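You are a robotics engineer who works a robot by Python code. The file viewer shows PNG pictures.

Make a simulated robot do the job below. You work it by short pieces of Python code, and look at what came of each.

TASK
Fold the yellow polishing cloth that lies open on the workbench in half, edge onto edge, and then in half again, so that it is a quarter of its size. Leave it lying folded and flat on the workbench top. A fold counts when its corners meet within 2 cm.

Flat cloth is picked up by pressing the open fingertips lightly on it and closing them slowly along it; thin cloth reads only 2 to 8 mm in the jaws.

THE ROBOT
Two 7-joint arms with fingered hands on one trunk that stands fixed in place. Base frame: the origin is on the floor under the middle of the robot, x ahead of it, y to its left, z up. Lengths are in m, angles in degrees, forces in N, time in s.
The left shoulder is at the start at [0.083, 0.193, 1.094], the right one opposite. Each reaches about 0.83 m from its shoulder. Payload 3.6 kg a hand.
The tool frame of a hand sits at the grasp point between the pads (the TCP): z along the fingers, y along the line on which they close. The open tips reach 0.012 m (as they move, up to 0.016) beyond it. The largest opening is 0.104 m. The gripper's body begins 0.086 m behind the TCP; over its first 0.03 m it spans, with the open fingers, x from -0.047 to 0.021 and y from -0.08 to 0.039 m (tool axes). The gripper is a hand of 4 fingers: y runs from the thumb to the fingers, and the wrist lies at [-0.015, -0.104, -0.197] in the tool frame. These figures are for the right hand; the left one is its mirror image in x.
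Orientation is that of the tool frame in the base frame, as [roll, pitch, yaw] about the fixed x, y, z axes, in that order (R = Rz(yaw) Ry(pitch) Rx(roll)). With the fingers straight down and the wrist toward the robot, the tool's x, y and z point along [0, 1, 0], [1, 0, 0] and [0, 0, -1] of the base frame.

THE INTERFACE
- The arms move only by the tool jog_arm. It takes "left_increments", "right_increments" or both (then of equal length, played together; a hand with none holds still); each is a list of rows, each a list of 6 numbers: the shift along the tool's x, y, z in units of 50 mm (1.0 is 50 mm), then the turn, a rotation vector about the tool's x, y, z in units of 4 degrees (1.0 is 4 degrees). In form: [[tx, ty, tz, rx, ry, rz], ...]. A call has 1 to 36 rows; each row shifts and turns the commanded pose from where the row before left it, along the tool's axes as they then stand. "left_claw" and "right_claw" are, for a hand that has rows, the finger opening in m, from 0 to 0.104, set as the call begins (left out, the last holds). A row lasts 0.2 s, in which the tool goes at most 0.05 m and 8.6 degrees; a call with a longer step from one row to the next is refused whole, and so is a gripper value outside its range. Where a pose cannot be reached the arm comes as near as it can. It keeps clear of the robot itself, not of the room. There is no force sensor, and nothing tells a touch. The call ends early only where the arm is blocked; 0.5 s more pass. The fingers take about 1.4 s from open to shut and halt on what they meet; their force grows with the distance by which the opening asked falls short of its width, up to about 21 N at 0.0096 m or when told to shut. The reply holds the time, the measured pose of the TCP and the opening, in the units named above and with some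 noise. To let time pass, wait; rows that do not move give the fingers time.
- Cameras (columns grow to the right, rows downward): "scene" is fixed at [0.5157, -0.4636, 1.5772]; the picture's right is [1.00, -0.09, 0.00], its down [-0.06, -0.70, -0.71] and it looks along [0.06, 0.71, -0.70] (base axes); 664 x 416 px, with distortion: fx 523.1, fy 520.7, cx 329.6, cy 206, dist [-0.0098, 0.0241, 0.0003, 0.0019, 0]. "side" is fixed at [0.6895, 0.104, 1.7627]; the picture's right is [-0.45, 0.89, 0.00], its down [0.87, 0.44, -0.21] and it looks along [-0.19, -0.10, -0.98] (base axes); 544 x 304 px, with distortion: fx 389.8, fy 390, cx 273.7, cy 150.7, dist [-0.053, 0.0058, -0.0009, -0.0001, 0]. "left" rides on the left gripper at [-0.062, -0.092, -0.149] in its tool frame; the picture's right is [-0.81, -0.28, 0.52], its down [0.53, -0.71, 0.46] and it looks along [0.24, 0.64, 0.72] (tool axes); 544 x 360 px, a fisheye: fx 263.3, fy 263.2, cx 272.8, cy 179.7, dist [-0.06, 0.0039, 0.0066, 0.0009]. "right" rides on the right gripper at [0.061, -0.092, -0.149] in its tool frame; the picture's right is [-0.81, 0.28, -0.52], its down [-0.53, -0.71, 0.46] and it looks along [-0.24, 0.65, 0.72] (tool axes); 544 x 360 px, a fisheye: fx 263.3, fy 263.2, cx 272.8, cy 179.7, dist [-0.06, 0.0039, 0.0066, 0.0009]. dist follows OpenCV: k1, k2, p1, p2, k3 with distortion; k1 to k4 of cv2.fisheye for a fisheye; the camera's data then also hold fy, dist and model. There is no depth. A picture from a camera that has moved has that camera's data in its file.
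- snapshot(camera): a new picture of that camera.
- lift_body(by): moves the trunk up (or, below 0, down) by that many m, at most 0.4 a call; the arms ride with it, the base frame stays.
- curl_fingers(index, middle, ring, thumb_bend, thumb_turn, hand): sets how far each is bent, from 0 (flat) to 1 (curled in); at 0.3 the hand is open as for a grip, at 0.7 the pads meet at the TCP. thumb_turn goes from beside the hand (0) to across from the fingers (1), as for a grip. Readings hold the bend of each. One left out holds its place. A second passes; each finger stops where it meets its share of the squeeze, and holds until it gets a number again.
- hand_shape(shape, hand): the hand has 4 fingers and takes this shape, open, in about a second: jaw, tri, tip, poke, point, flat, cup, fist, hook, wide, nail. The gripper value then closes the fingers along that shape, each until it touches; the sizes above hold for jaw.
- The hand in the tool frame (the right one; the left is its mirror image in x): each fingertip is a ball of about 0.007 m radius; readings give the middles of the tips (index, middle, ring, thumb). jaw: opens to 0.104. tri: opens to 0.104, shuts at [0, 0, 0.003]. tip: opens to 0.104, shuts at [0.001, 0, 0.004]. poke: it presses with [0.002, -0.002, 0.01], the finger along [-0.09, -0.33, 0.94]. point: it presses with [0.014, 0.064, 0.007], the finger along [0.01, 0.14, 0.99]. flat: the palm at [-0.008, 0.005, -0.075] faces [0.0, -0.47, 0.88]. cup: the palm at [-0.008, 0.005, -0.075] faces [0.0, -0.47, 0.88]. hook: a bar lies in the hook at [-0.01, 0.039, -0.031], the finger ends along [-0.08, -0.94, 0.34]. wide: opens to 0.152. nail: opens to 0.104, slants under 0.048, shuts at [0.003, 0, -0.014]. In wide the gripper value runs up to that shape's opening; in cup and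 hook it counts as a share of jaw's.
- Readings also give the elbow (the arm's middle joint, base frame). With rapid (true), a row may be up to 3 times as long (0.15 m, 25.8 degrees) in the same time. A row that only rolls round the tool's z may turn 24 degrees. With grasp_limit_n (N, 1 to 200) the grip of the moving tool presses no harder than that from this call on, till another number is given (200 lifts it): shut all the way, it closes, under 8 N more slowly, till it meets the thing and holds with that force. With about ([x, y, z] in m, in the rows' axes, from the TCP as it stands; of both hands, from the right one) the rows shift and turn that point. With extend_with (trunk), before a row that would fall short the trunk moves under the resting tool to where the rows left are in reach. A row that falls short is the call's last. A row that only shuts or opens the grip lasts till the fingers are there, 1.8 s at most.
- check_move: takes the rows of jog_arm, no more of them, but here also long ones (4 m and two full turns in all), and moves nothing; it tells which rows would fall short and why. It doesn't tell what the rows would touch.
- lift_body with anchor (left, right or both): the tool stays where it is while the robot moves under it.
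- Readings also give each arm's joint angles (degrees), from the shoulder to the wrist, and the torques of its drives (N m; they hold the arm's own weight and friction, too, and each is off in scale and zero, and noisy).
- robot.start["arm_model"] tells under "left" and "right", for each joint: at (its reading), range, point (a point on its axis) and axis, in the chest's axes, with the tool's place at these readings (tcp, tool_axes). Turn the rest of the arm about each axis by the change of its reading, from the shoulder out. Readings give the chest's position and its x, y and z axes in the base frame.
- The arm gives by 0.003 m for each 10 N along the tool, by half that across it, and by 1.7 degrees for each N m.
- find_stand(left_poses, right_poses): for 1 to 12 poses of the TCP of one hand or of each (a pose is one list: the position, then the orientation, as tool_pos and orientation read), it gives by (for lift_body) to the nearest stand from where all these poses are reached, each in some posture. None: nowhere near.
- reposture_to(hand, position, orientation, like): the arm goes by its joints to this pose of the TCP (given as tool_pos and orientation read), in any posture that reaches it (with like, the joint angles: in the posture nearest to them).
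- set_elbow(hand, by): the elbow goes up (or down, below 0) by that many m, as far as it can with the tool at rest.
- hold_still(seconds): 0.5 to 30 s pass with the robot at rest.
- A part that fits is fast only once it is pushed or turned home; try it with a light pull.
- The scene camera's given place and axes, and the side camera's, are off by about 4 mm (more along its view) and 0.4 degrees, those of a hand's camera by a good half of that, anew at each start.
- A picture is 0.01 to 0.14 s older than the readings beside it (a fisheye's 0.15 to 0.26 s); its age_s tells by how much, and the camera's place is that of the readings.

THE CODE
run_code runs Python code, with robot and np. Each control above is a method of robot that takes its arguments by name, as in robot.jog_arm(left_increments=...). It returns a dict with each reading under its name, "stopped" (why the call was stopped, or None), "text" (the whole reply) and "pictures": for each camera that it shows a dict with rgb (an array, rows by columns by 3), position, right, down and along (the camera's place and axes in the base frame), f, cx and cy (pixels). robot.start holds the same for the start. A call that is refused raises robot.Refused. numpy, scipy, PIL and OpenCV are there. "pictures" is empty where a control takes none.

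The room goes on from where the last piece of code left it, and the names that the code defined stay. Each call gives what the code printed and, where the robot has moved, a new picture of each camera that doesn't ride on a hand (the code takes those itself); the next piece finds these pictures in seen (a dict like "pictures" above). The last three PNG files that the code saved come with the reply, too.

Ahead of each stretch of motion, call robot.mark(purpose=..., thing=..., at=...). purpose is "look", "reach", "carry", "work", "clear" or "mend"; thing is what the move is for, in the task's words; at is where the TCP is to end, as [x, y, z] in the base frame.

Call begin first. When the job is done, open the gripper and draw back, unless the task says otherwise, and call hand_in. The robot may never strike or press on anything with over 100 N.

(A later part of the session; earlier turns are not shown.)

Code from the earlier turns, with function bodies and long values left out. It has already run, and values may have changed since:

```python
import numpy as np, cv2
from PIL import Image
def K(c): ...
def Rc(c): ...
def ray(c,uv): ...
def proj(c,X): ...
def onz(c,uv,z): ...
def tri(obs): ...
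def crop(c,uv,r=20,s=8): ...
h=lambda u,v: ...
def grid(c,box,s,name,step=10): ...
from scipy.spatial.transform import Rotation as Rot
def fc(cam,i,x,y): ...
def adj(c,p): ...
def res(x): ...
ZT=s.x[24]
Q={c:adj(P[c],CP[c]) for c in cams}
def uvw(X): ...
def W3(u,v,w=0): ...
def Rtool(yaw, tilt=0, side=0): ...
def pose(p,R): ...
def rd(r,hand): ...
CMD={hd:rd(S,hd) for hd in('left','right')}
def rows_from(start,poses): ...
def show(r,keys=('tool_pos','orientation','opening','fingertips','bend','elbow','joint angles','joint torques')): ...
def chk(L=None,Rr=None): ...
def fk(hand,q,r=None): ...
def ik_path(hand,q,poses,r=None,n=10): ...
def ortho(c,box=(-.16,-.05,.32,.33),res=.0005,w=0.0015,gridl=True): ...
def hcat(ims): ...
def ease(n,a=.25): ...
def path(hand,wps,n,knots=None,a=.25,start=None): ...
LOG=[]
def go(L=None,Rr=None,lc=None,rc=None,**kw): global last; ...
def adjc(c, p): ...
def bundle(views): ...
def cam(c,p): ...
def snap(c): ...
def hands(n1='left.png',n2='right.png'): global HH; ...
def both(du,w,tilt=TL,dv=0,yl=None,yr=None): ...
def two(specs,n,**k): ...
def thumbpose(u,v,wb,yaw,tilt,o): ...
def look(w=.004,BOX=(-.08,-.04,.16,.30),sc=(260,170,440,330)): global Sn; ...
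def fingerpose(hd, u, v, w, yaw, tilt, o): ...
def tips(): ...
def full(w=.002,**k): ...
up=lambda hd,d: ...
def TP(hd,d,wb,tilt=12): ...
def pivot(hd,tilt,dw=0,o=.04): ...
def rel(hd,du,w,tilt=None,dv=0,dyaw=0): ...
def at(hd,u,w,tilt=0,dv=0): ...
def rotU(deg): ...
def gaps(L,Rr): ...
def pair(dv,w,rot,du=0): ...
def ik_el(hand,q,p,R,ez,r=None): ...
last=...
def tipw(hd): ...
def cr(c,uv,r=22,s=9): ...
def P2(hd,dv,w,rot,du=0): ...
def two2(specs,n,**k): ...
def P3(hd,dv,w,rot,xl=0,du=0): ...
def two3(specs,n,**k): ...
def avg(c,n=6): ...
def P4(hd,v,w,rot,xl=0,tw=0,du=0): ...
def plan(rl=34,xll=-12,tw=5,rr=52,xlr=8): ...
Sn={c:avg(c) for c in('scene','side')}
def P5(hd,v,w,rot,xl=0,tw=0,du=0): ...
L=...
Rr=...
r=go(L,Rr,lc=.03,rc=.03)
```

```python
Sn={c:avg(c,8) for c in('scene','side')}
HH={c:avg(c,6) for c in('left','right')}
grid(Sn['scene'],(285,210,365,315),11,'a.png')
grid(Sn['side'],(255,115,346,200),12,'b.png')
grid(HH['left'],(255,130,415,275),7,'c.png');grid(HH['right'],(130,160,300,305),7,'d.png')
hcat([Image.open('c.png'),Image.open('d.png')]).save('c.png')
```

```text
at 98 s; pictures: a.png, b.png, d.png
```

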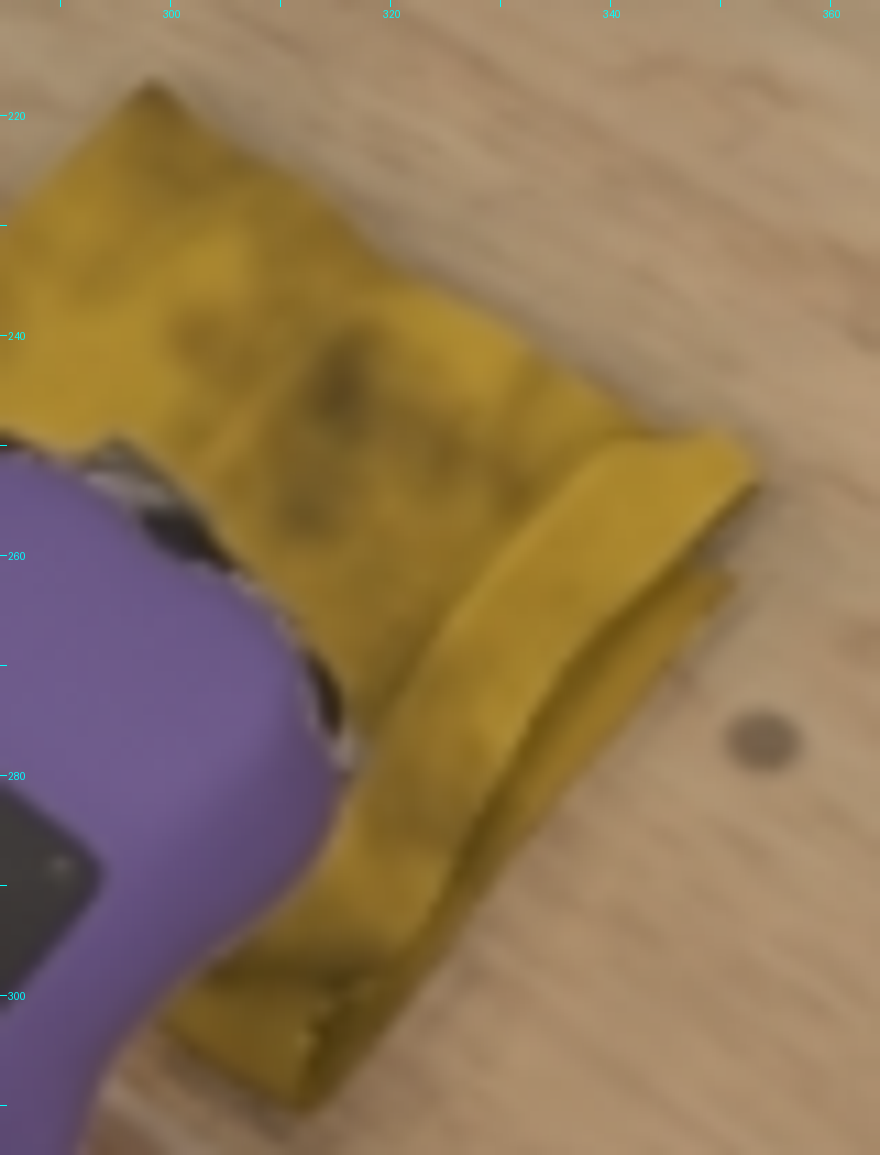

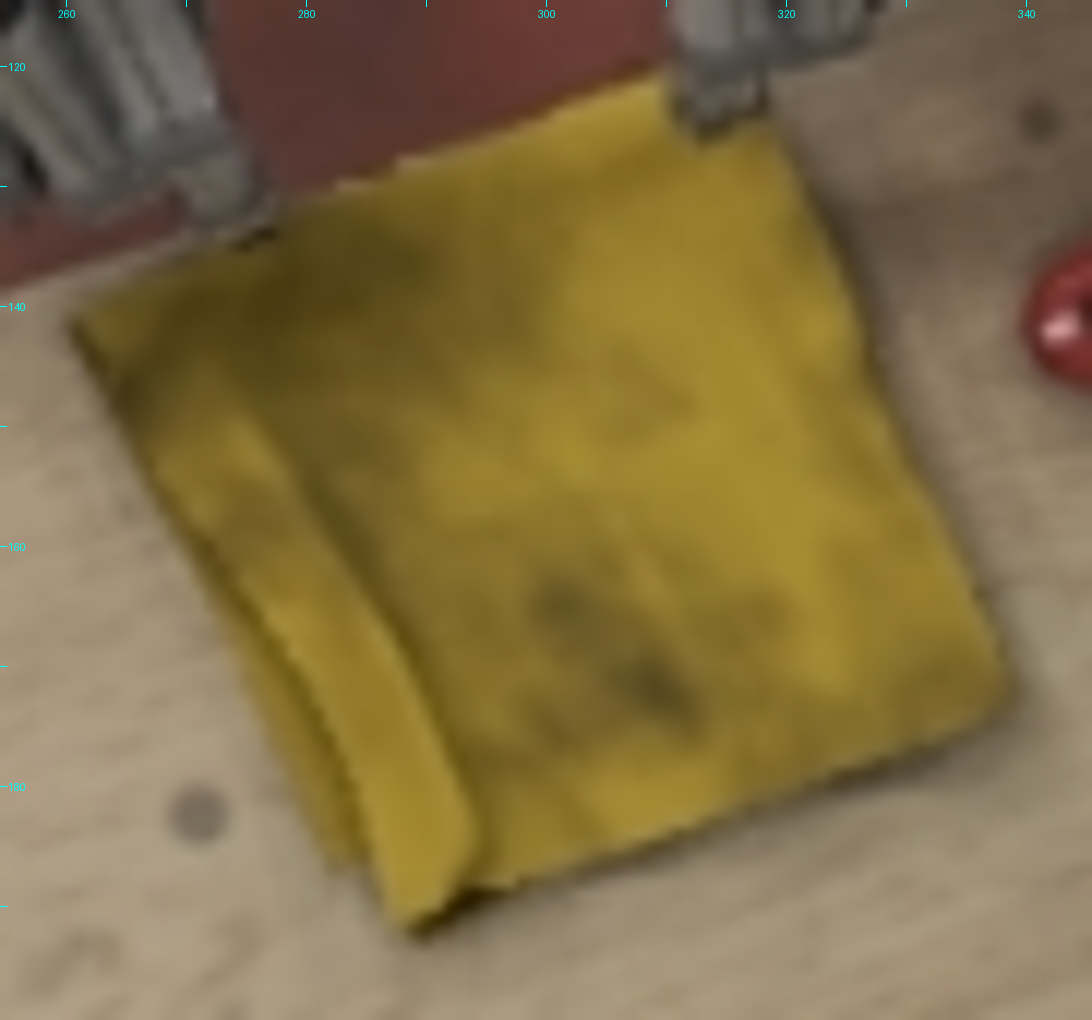

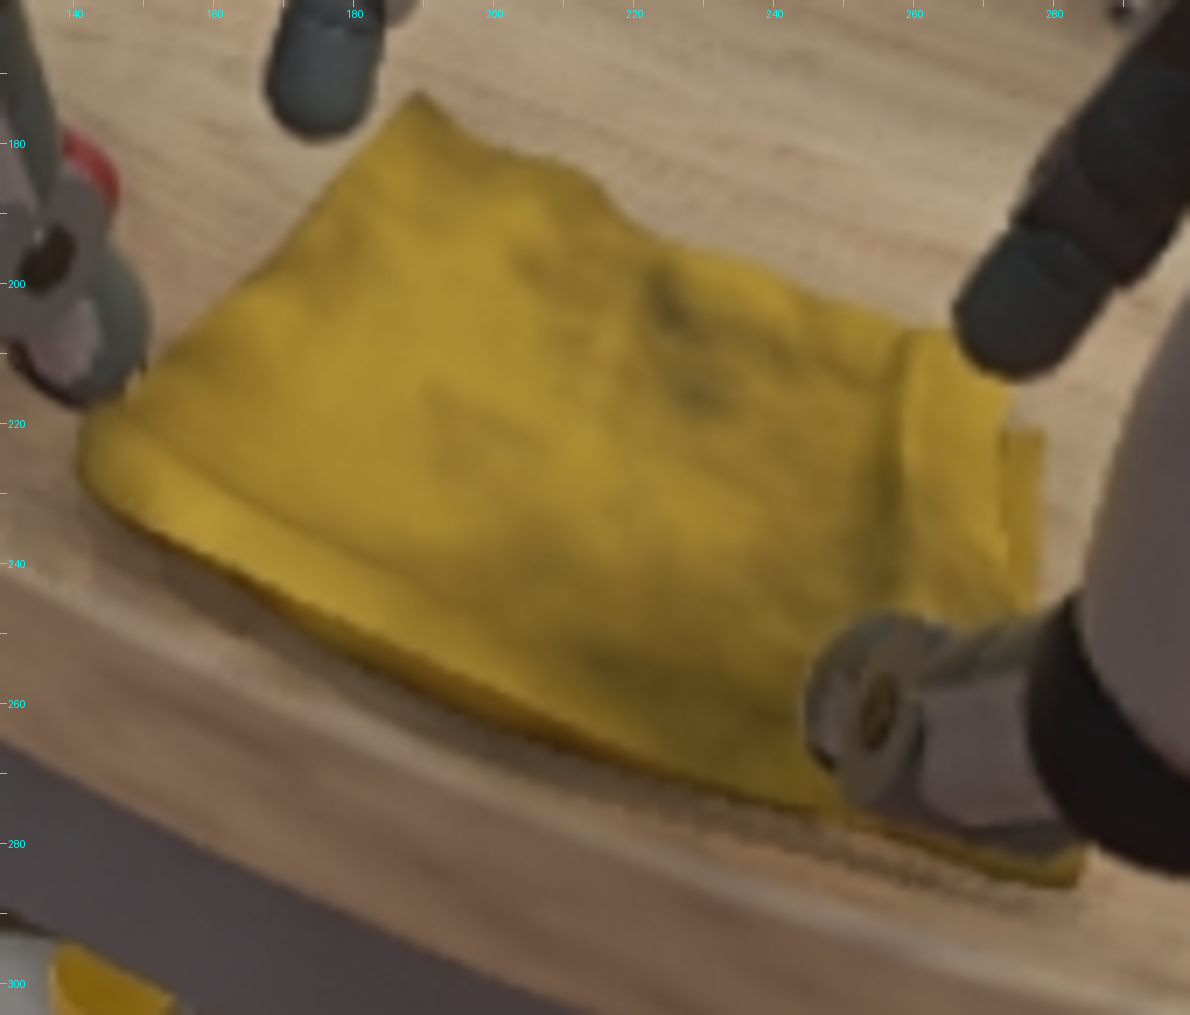

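```python
S,Sd,Hr,Hl=Sn['scene'],Sn['side'],HH['right'],HH['left']
def T(n,*obs):
    X,e=tri([(c,np.array(p,float)) for c,p in obs]);print(n,uvw(X).round(4),[x.tolist() for x in e]);return uvw(X)
D=T('D',(S,(353.3,252)),(Sd,(288,192)))
A=T('A',(S,(351.5,262)),(Sd,(282.3,187)),(Hr,(278.8,221)))
print(D-A,np.linalg.norm(D-A))
T('F',(S,(298.3,216.6)),(Sd,(339,172)),(Hr,(189,172.6)))
T('fold right',(S,(313,310.5)),(Sd,(260.3,141)),(Hr,(283,286)))
T('ridge',(S,(340.5,249)),(Sd,(294,186)),(Hr,(259,207)))
grid(HH['left'],(255,130,415,275),7,'c.png')
```

```text
D [0.0437 0.1168 0.009 ] [[-0.1, -0.0], [-0.0, 0.1]]
A [0.0514 0.102  0.0024] [[-0.3, 0.2], [0.1, 0.2], [0.4, -0.0]]
[-0.0077  0.0148  0.0066] 0.017917518781537134
F [-0.077   0.1119  0.0166] [[-0.8, 0.2], [0.2, 0.3], [0.9, 0.0]]
fold right [ 0.0665 -0.0118  0.0052] [[-1.2, 0.3], [-0.2, 0.6], [0.6, -0.5]]
ridge [0.024  0.1083 0.0081] [[0.2, 0.5], [1.2, -0.4], [1.6, 0.3]]
at 98 s; pictures: c.png
```

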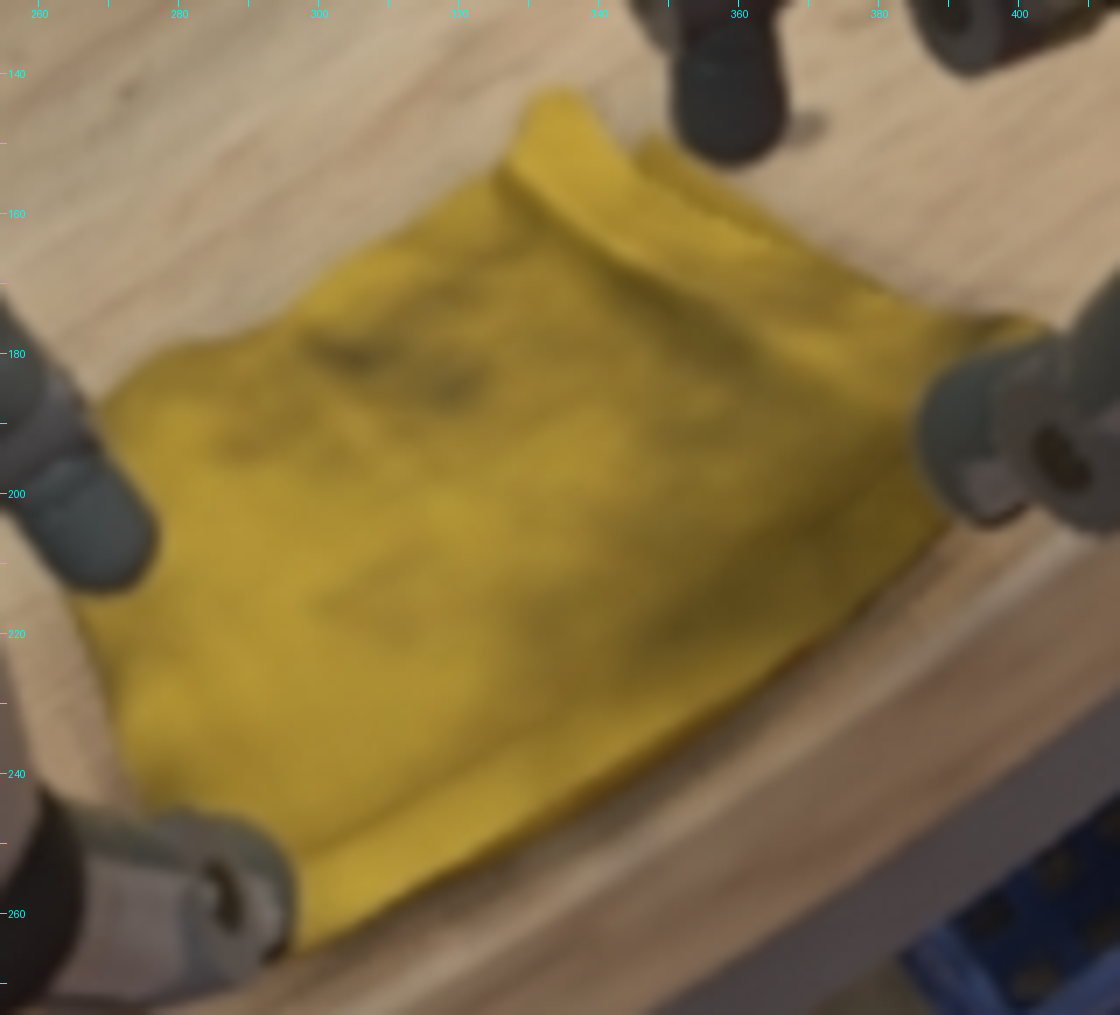

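```python
for nm in['Q','H1','H2','H3']:
    v=globals()[nm];print(nm,list(v.keys())[:8])
ims=[]
for nm in['H1','H2','H3']:
    v=globals()[nm]
    for k in v:
        if isinstance(v[k],dict) and 'rgb' in v[k]: ims.append(Image.fromarray(v[k]['rgb']))
W=Image.new('RGB',(544*2,360*((len(ims)+1)//2)))
for i,im in enumerate(ims): W.paste(im,(544*(i%2),360*(i//2)))
W.save('a.png')
Sd=avg('side',30);S=avg('scene',30)
def stretch(c,box,s,g=.6):
    im=np.array(Image.fromarray(c['rgb']).crop(box).resize(((box[2]-box[0])*s,(box[3]-box[1])*s),Image.LANCZOS)).astype(float)/255
    im=(im-im.min())/(im.max()-im.min());return Image.fromarray((im**g*255).astype(np.uint8))
stretch(Sd,(274,160,346,200),16).save('b.png');stretch(S,(305,238,362,316),13).save('c.png')
```

```text
Q ['side', 'scene', 'right', 'left']
H1 ['left', 'right']
H2 ['left', 'right']
H3 ['left', 'right']
at 98 s; pictures: a.png, b.png, c.png
```

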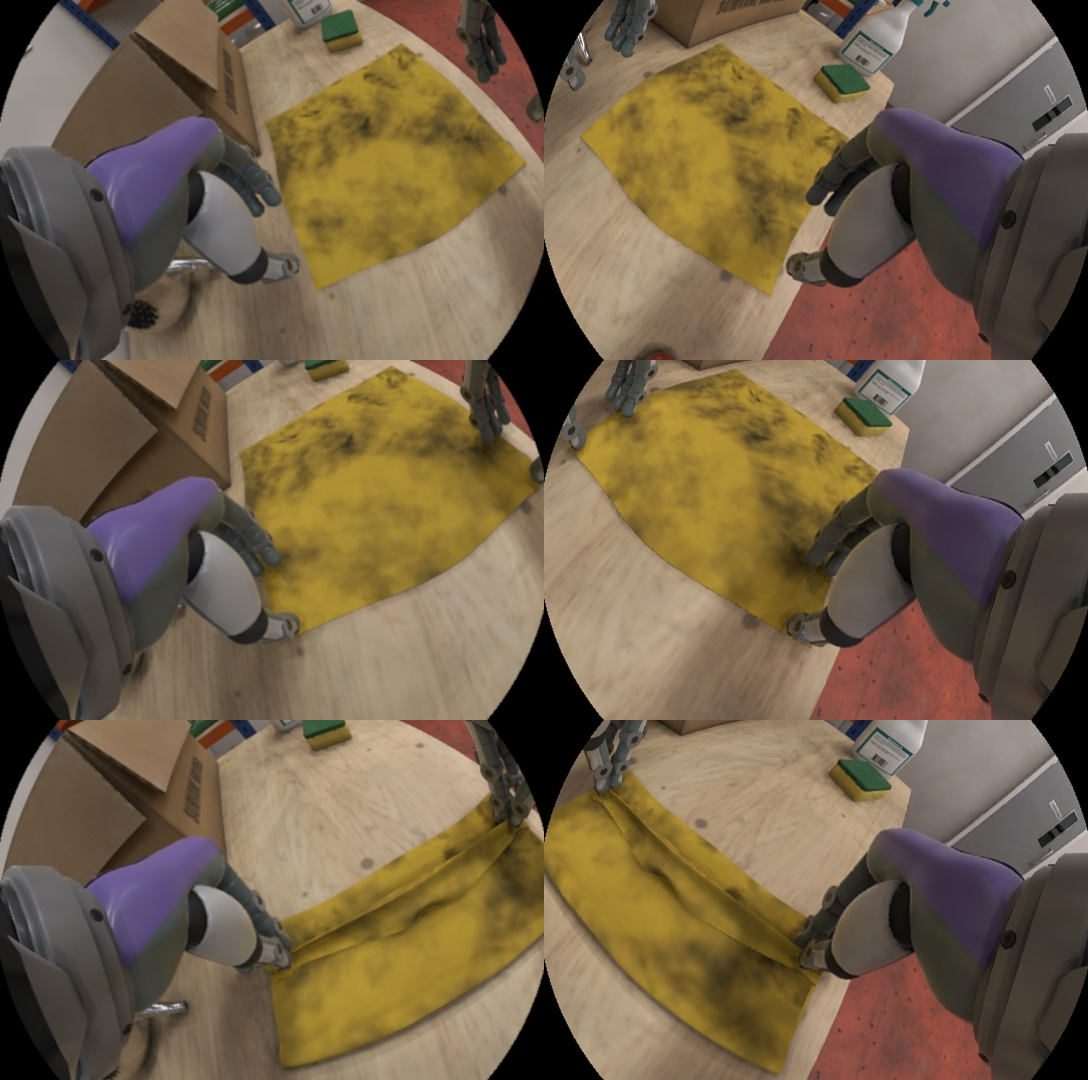

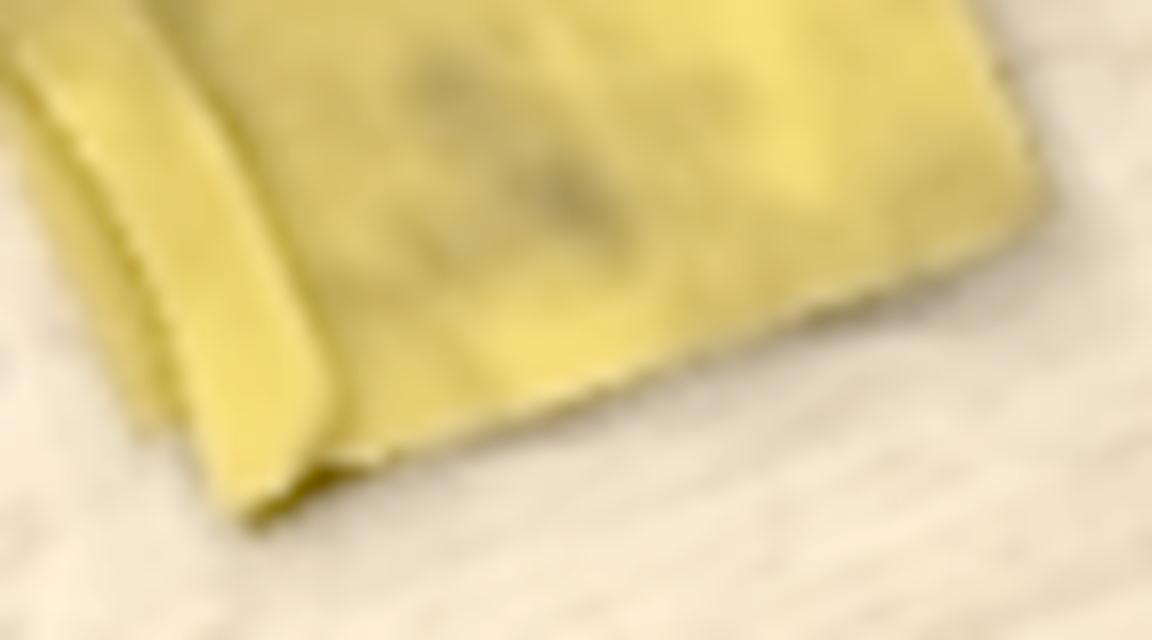

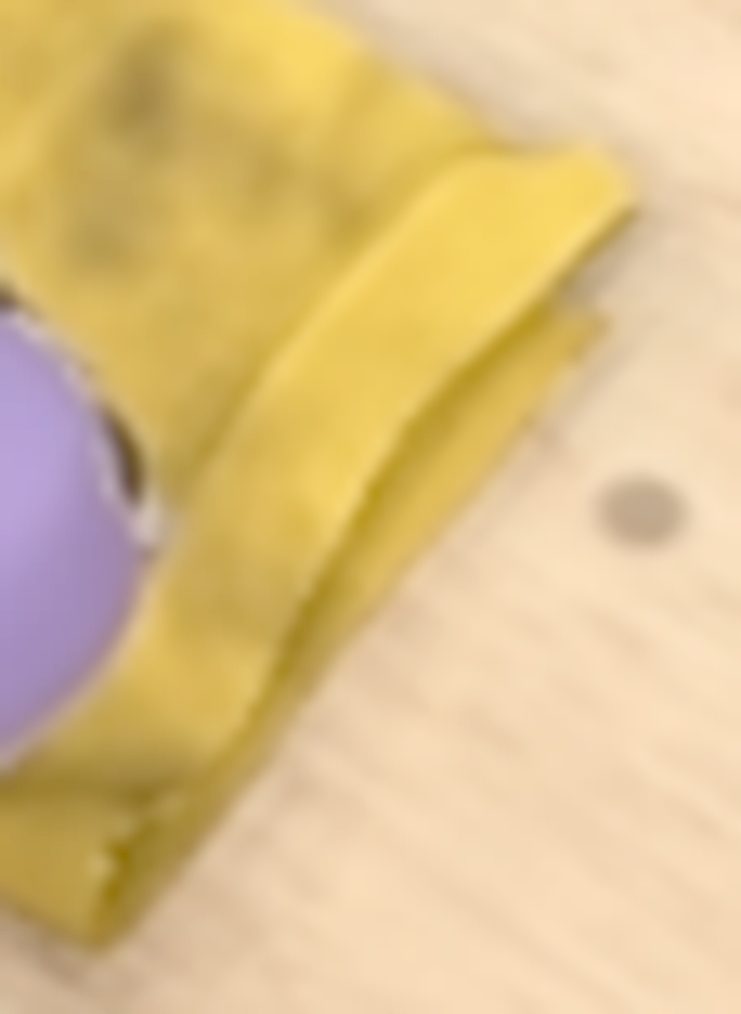

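```python
Hl=HH['left'];Hr=HH['right']
q=Q['side'];print(q.keys())
hcat([ortho(Q['side'],(-.16,-.05,.32,.33),res=.0006,w=0),ortho(Sd,(-.10,-.04,.09,.14),res=.0003,w=.007)]).save('a.png')
hcat([ortho(c,(-.10,-.04,.09,.14),res=.00035,w=.007) for c in(S,Hl,Hr)]).save('b.png')
```

```text
dict_keys(['position', 'right', 'down', 'along', 'f', 'cx', 'cy', 'fy', 'dist', 'model', 'age_s', 'rgb'])
at 98 s; pictures: a.png, b.png
```

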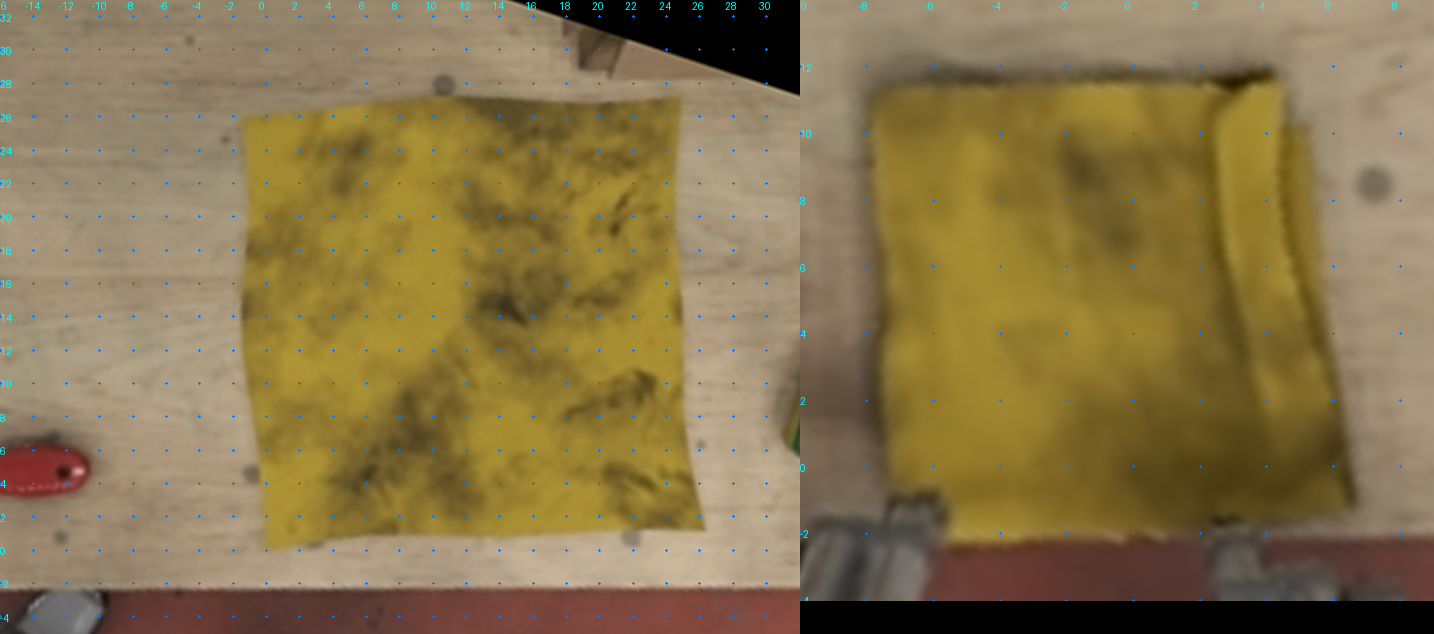

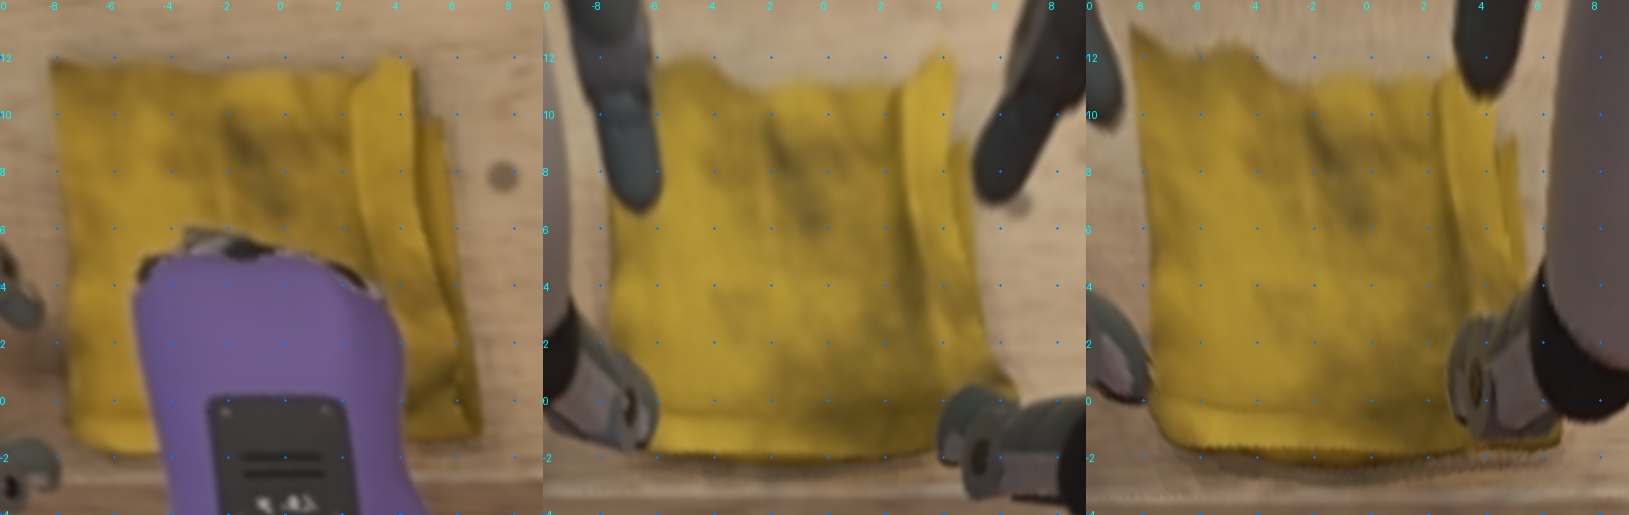

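```python
def body(hd,p,R):
    s=1 if hd=='right' else -1
    return {k:uvw(p+R@np.array([s*v[0],v[1],v[2]])).round(3).tolist() for k,v in dict(cam=(.061,-.092,-.149),wrist=(-.015,-.104,-.197),thumb=(0,-.022,.003),knuckle=(.003,-.04,-.043),index=(.003,.022,.004)).items()}
for (u,v,w,yaw,tilt,side) in[(.105,.145,.04,85,45,-20),(.115,.145,.04,80,45,-20),(.11,.14,.04,85,45,-15)]:
    Pk=(W3(u,v,w),Rtool(yaw,tilt,side))
    Rm=CMD['right'][1]@Rot.from_rotvec(Rot.from_matrix(CMD['right'][1].T@Pk[1]).as_rotvec()*.55).as_matrix()
    Rr=path('right',[(W3(.085,.065,.066),Rm),Pk],13,a=.3)
    print(body('right',*Pk));print(chk(None,Rr))
    o=ik_path('right',last['right_joint angles'],Rr[::2],last,n=2);print(o[-1][0].round(),uvw(o[-1][1]).round(3),o[-1][3])
    print(max(np.degrees(np.linalg.norm(np.array(x[3:])*np.radians(4))) for x in rows_from(CMD['right'],Rr)))
```

```text
{'cam': [0.161, -0.031, 0.057], 'wrist': [0.236, -0.023, 0.107], 'thumb': [0.118, 0.139, 0.023], 'knuckle': [0.14, 0.098, 0.041], 'index': [0.088, 0.154, 0.051]}
every row is in reach
right fingertips at the last pose, as now bent (base frame): [[0.656, 0.091, 0.957], [0.653, 0.037, 0.976], [0.666, 0.028, 0.985], [0.664, 0.058, 0.927]]
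[ 129.   14. -132.   54. -137.  -54. -139.] [ 0.141 -0.27   0.225] 1.1581232169570696e-06
5.495035475329478
{'cam': [0.155, -0.035, 0.057], 'wrist': [0.231, -0.034, 0.107], 'thumb': [0.128, 0.137, 0.023], 'knuckle': [0.146, 0.095, 0.041], 'index': [0.099, 0.156, 0.051]}
every row is in reach
right fingertips at the last pose, as now bent (base frame): [[0.664, 0.085, 0.957], [0.657, 0.03, 0.976], [0.669, 0.02, 0.985], [0.669, 0.051, 0.927]]
[ 129.   17. -130.   59. -135.  -47. -141.] [ 0.15  -0.284  0.228] 9.073892217286411e-07
5.181208384336199
{'cam': [0.167, -0.035, 0.063], 'wrist': [0.245, -0.024, 0.107], 'thumb': [0.122, 0.133, 0.023], 'knuckle': [0.145, 0.093, 0.041], 'index': [0.093, 0.15, 0.052]}
every row is in reach
right fingertips at the last pose, as now bent (base frame): [[0.657, 0.084, 0.957], [0.656, 0.03, 0.976], [0.67, 0.02, 0.984], [0.662, 0.051, 0.927]]
[ 129.   13. -134.   51. -136.  -57. -133.] [ 0.139 -0.268  0.224] 1.360254269287748e-06
5.162778841721637
at 98 s; pictures: scene, side
```

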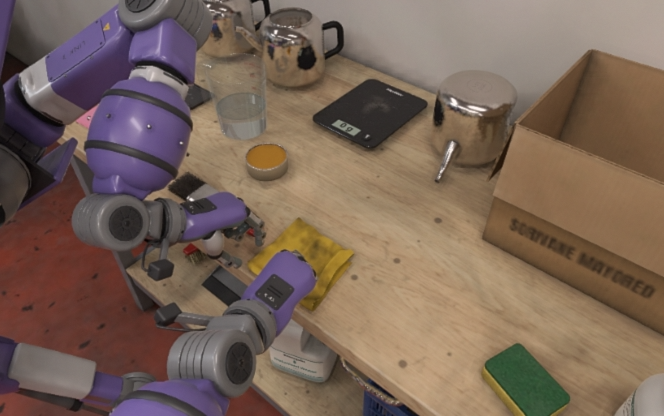

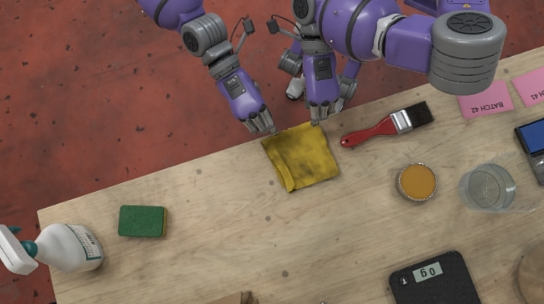

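```python
Pk=(W3(.098,.147,.037),Rtool(93,45,-18))
Rm=CMD['right'][1]@Rot.from_rotvec(Rot.from_matrix(CMD['right'][1].T@Pk[1]).as_rotvec()*.55).as_matrix()
Rr=path('right',[(W3(.082,.065,.064),Rm),Pk],12,a=.3)
print(body('right',*Pk));t=chk(None,Rr);print(t)
assert t.startswith('every')
robot.mark(purpose='look',thing='corners of the yellow polishing cloth',at=Pk[0].tolist())
r=go(None,Rr)
show(r,keys=('joint angles','elbow'))
HH={c:avg(c,8) for c in('left','right')};Hr=HH['right'];Hl=HH['left']
Image.fromarray(Hr['rgb']).resize((1088,720),Image.LANCZOS).save('a.png')
c0=proj(Hr,W3(.045,.085,.005));print(c0)
grid(Hr,(int(c0[0])-55,int(c0[1])-35,int(c0[0])+45,int(c0[1])+35),12,'b.png')
```

```text
{'cam': [0.178, -0.019, 0.056], 'wrist': [0.252, 0.0, 0.104], 'thumb': [0.112, 0.142, 0.02], 'knuckle': [0.139, 0.105, 0.038], 'index': [0.08, 0.154, 0.048]}
every row is in reach
right fingertips at the last pose, as now bent (base frame): [[0.65, 0.098, 0.954], [0.656, 0.043, 0.973], [0.67, 0.036, 0.981], [0.661, 0.066, 0.924]]
t 100.7 stopped None chest [0.0638, -0.0004, 1.1167]
  left joint angles [154.6, 12.6, -112.5, 134.4, 76.6, -105.6, 155.3]
  left elbow [0.3464, 0.2366, 1.2652]
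  left uvw [-0.0535 -0.0238  0.0653] err [ 0.0005 -0.0002  0.0023] [-0.028   0.3222  0.0496]
  right joint angles [123.2, 6.7, -132.1, 34.4, -142.6, -69.2, -128.4]
  right elbow [0.3943, -0.2074, 1.0963]
  right uvw [0.0973 0.1484 0.0382] err [0.0005 0.0015 0.0012] [ 0.5749 -0.0705  0.0859]
[151.6862 169.936 ]
at 101 s; pictures: scene, side, a.png, b.png
```

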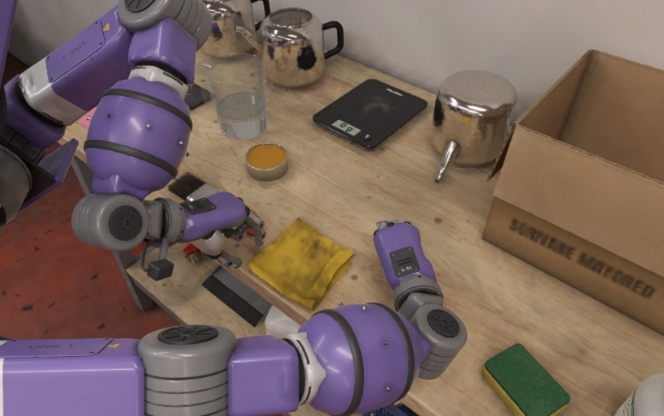

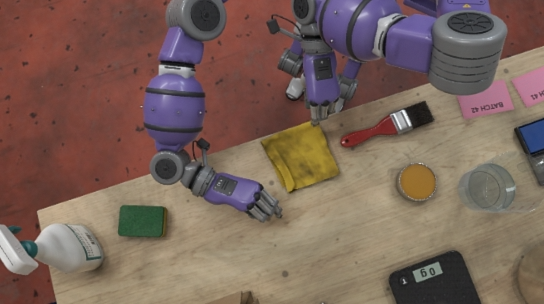

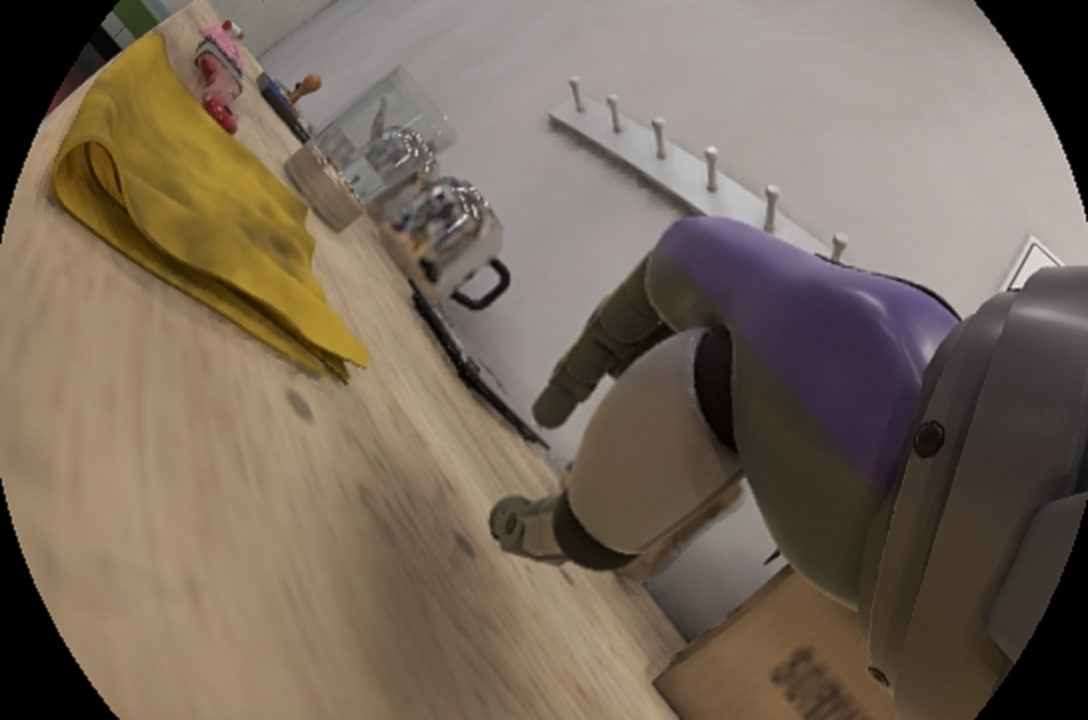

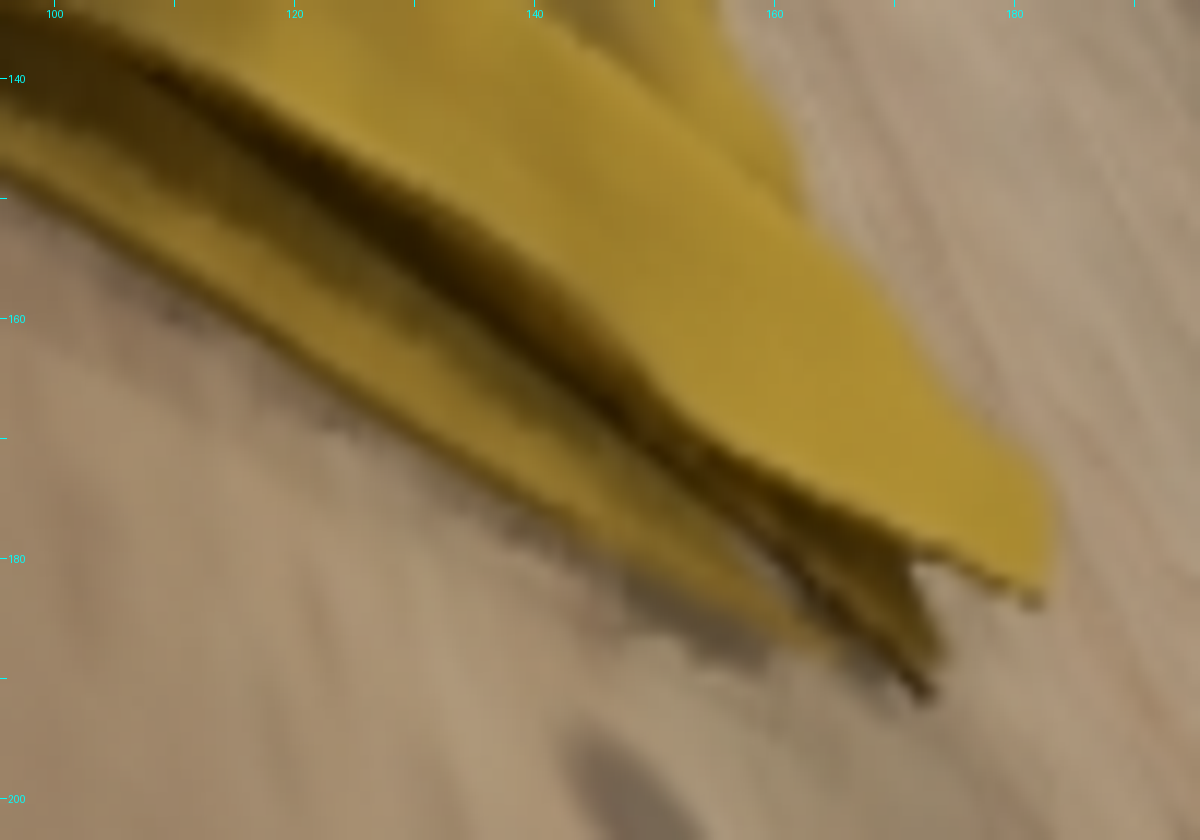

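```python
S=avg('scene',10);Sd=avg('side',10)
A=T('A',(S,(351.5,262)),(Sd,(282.3,187)),(Hr,(165.2,188.5)))
D=T('D',(S,(353.3,252)),(Sd,(288,192)),(Hr,(182.5,183.5)))
for n,p in[('A',(165.2,188.5)),('B',(173,192)),('C',(174.2,188.5)),('D',(182.5,183.5))]:
    print(n,[uvw(onz(Hr,np.array(p,float),ZT+w)).round(4).tolist() for w in(-.001,.001,.003,.005,.009,.012)])
T('B?',(Sd,(289.7,192.7)),(Hr,(173,192)));T('C?',(Sd,(289.7,192.7)),(Hr,(174.2,188.5)))
T('knot',(S,(353.8,276.8)),(Sd,(271,182.4)),(Hr,(150.3,202.5)))
# upright rectified view
def virt(c,target,f=1400,W=1400,H=500):
    o=np.array(c['position']);z=target-o;z/=np.linalg.norm(z);x=np.cross(z,[0,0,1.]);x/=np.linalg.norm(x);y=np.cross(z,x)
    xx,yy=np.meshgrid((np.arange(W)-W/2)/f,(np.arange(H)-H/2)/f)
    X=o+z+xx[...,None]*x+yy[...,None]*y
    px=proj(c,X.reshape(-1,3)).reshape(H,W,2).astype(np.float32)
    im=cv2.remap(c['rgb'],px[...,0],px[...,1],cv2.INTER_CUBIC)
    return Image.fromarray(((im/255.)**.7*255).astype(np.uint8))
virt(Hr,W3(.045,.04,.008)).save('a.png')
```

```text
A [0.0512 0.1014 0.0025] [[-0.7, 0.3], [0.1, -0.1], [1.7, 1.4]]
D [0.0433 0.1161 0.0096] [[-0.5, -0.1], [0.0, -0.3], [1.0, 1.7]]
A [[0.0429, 0.1071, -0.001], [0.0474, 0.1029, 0.001], [0.0519, 0.0987, 0.003], [0.0565, 0.0945, 0.005], [0.0656, 0.0861, 0.009], [0.0724, 0.0798, 0.012]]
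B [[0.0399, 0.1178, -0.001], [0.0446, 0.1132, 0.001], [0.0492, 0.1086, 0.003], [0.0538, 0.1041, 0.005], [0.0631, 0.0949, 0.009], [0.0701, 0.0881, 0.012]]
C [[0.0329, 0.1226, -0.001], [0.0378, 0.1179, 0.001], [0.0427, 0.1132, 0.003], [0.0476, 0.1084, 0.005], [0.0573, 0.099, 0.009], [0.0647, 0.0918, 0.012]]
D [[0.0121, 0.145, -0.001], [0.0177, 0.1394, 0.001], [0.0233, 0.1339, 0.003], [0.0289, 0.1284, 0.005], [0.0401, 0.1174, 0.009], [0.0485, 0.1091, 0.012]]
B? [ 0.0396  0.1183 -0.0012] [[0.0, -0.0], [0.1, 0.2]]
C? [0.0392 0.1179 0.0012] [[0.2, -0.4], [0.7, 1.2]]
knot [ 0.0714  0.0829 -0.0014] [[-0.4, 0.1], [0.2, -0.3], [1.6, 1.8]]
at 101 s; pictures: a.png
```

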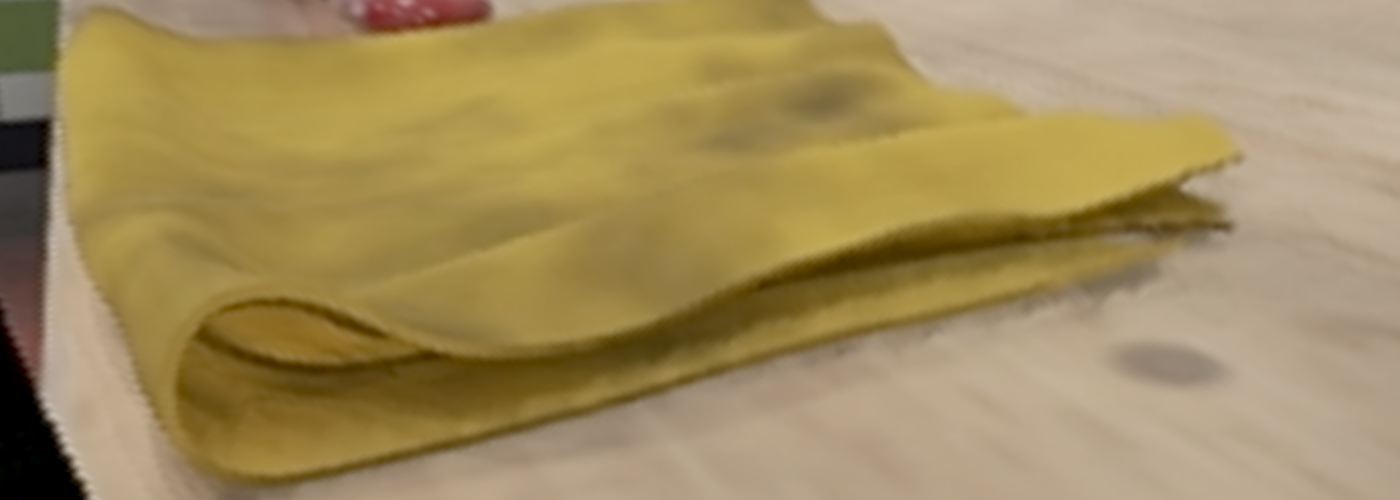

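```python
for i,r_ in enumerate(LOG):
    if r_.get('right_shape')=='tip' or i%6==0:
        f=np.array(r_['right_fingertips']);print(i,r_.get('right_shape'),r_['right_opening'],f[0],f[3],r_['right_bend'],'| L',r_.get('left_shape'),r_['left_opening'],np.array(r_['left_fingertips'])[[0,3]].tolist())
# edges of A and D from side view + low view
ortho(Sd,(.0,.03,.08,.135),res=.0001,w=.002).save('a.png')
```

```text
0 jaw 0.0383 [0.0057 0.0269 0.0044] [-0.0004 -0.0268  0.0029] [0.55, 0.55, 0.55, 0.56, 1.0] | L jaw 0.0408 [[-0.0062, 0.0271, 0.004], [-0.0004, -0.0278, 0.0024]]
6 jaw 0.0001 [0.0069 0.0034 0.0045] [-0.001  -0.0066  0.0029] [0.7, 0.71, 0.72, 0.7, 1.0] | L jaw 0.0 [[-0.006, 0.0015, 0.0044], [0.0001, -0.007, 0.0056]]
12 jaw 0.077 [0.0057 0.0466 0.0044] [ 0.0003 -0.0479  0.0012] [0.4, 0.38, 0.4, 0.41, 0.98] | L jaw 0.0529 [[-0.0062, 0.0327, 0.0037], [-0.0006, -0.0298, 0.0024]]
18 jaw 0.0 [0.0072 0.0012 0.0043] [-0.0016 -0.0052  0.0025] [0.7, 0.72, 0.72, 0.7, 1.0] | L jaw 0.0 [[-0.0068, 0.0005, 0.0032], [0.0003, -0.005, 0.0035]]
24 jaw 0.0 [0.0078 0.0051 0.0049] [ 0.0007 -0.0065  0.0039] [0.68, 0.7, 0.72, 0.7, 1.0] | L jaw 0.0 [[-0.0059, 0.0033, 0.0046], [0.0017, -0.0113, 0.004]]
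30 jaw 0.0395 [0.0055 0.0267 0.0044] [ 0.0007 -0.028   0.0027] [0.56, 0.55, 0.55, 0.55, 1.0] | L jaw 0.0603 [[-0.0065, 0.0373, 0.0034], [-0.0002, -0.0382, 0.0028]]
31 tip 0.0389 [0.    0.025 0.004] [ 0.     -0.0276  0.0037] [0.56, 0.93, 0.95, 0.55, 1.0] | L jaw 0.0612 [[-0.0065, 0.0373, 0.0034], [-0.0002, -0.0382, 0.0028]]
32 tip 0.0389 [0.    0.025 0.004] [ 0.     -0.0276  0.0037] [0.56, 0.93, 0.95, 0.55, 1.0] | L tip 0.0381 [[0.0006, 0.0267, 0.0037], [-0.0008, -0.0266, 0.0029]]
33 tip 0.0389 [0.    0.025 0.004] [ 0.     -0.0276  0.0037] [0.56, 0.93, 0.95, 0.55, 1.0] | L tip 0.0383 [[-0.0003, 0.0263, 0.0044], [-0.0008, -0.0266, 0.0029]]
34 tip 0.0389 [0.    0.025 0.004] [ 0.     -0.0276  0.0037] [0.56, 0.93, 0.95, 0.55, 1.0] | L tip 0.0413 [[-0.0003, 0.0263, 0.0044], [-0.0001, -0.0278, 0.0017]]
35 tip 0.0 [0.0008 0.0054 0.0051] [-0.0001 -0.0101  0.0047] [0.67, 0.95, 0.97, 0.7, 1.0] | L tip 0.0113 [[-0.0024, 0.0084, 0.0028], [-0.0009, -0.0082, 0.0019]]
36 tip 0.0 [0.0034 0.0051 0.0042] [ 0.0008 -0.0101  0.0036] [0.67, 1.0, 1.0, 0.7, 1.0] | L tip 0.0251 [[0.0007, 0.0194, 0.0035], [0.0003, -0.0212, 0.0031]]
37 tip 0.0 [0.0034 0.0051 0.0042] [ 0.0008 -0.0101  0.0036] [0.67, 1.0, 1.0, 0.7, 1.0] | L tip 0.0184 [[-0.0003, 0.0095, 0.0021], [-0.0008, -0.0132, 0.0009]]
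38 tip 0.0 [0.0034 0.0051 0.0042] [ 0.0008 -0.0101  0.0036] [0.67, 1.0, 1.0, 0.7, 1.0] | L tip 0.0079 [[-0.0014, 0.0055, 0.0033], [-0.0008, -0.0102, 0.0016]]
39 tip 0.0 [0.0034 0.0051 0.0042] [ 0.0008 -0.0101  0.0036] [0.67, 1.0, 1.0, 0.7, 1.0] | L tip 0.0072 [[-0.0014, 0.0055, 0.0033], [-0.001, -0.0085, 0.0028]]
40 tip 0.0 [0.0034 0.0051 0.0042] [ 0.0008 -0.0101  0.0036] [0.67, 1.0, 1.0, 0.7, 1.0] | L tip 0.0072 [[-0.0012, 0.0066, 0.0028], [-0.001, -0.0085, 0.0028]]
41 tip 0.0 [0.0034 0.0051 0.0042] [ 0.0008 -0.0101  0.0036] [0.67, 1.0, 1.0, 0.7, 1.0] | L tip 0.0071 [[-0.0012, 0.0066, 0.0028], [-0.001, -0.0085, 0.0028]]
42 tip 0.0 [0.0034 0.0051 0.0042] [ 0.0008 -0.0101  0.0036] [0.67, 1.0, 1.0, 0.7, 1.0] | L tip 0.0071 [[-0.0012, 0.0066, 0.0028], [-0.001, -0.0085, 0.0028]]
43 tip 0.0 [0.0034 0.0051 0.0042] [ 0.0009 -0.0088  0.0042] [0.67, 1.0, 1.0, 0.7, 1.0] | L tip 0.0071 [[-0.0012, 0.0066, 0.0028], [-0.001, -0.0085, 0.0028]]
44 tip 0.0 [0.0034 0.0051 0.0042] [ 0.0009 -0.0088  0.0042] [0.67, 1.0, 1.0, 0.7, 1.0] | L tip 0.0072 [[-0.0012, 0.0066, 0.0028], [-0.001, -0.0085, 0.0028]]
45 tip 0.0321 [-0.0003  0.0219  0.0048] [ 0.0004 -0.0236  0.0023] [0.58, 0.93, 0.95, 0.57, 1.0] | L tip 0.0285 [[-0.0006, 0.022, 0.0036], [0.0004, -0.0222, 0.0028]]
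46 tip 0.0321 [-0.0003  0.0219  0.0048] [ 0.0004 -0.0236  0.0023] [0.58, 0.93, 0.95, 0.57, 1.0] | L tip 0.0285 [[-0.0006, 0.022, 0.0036], [0.0004, -0.0222, 0.0028]]
at 101 s; pictures: a.png
```

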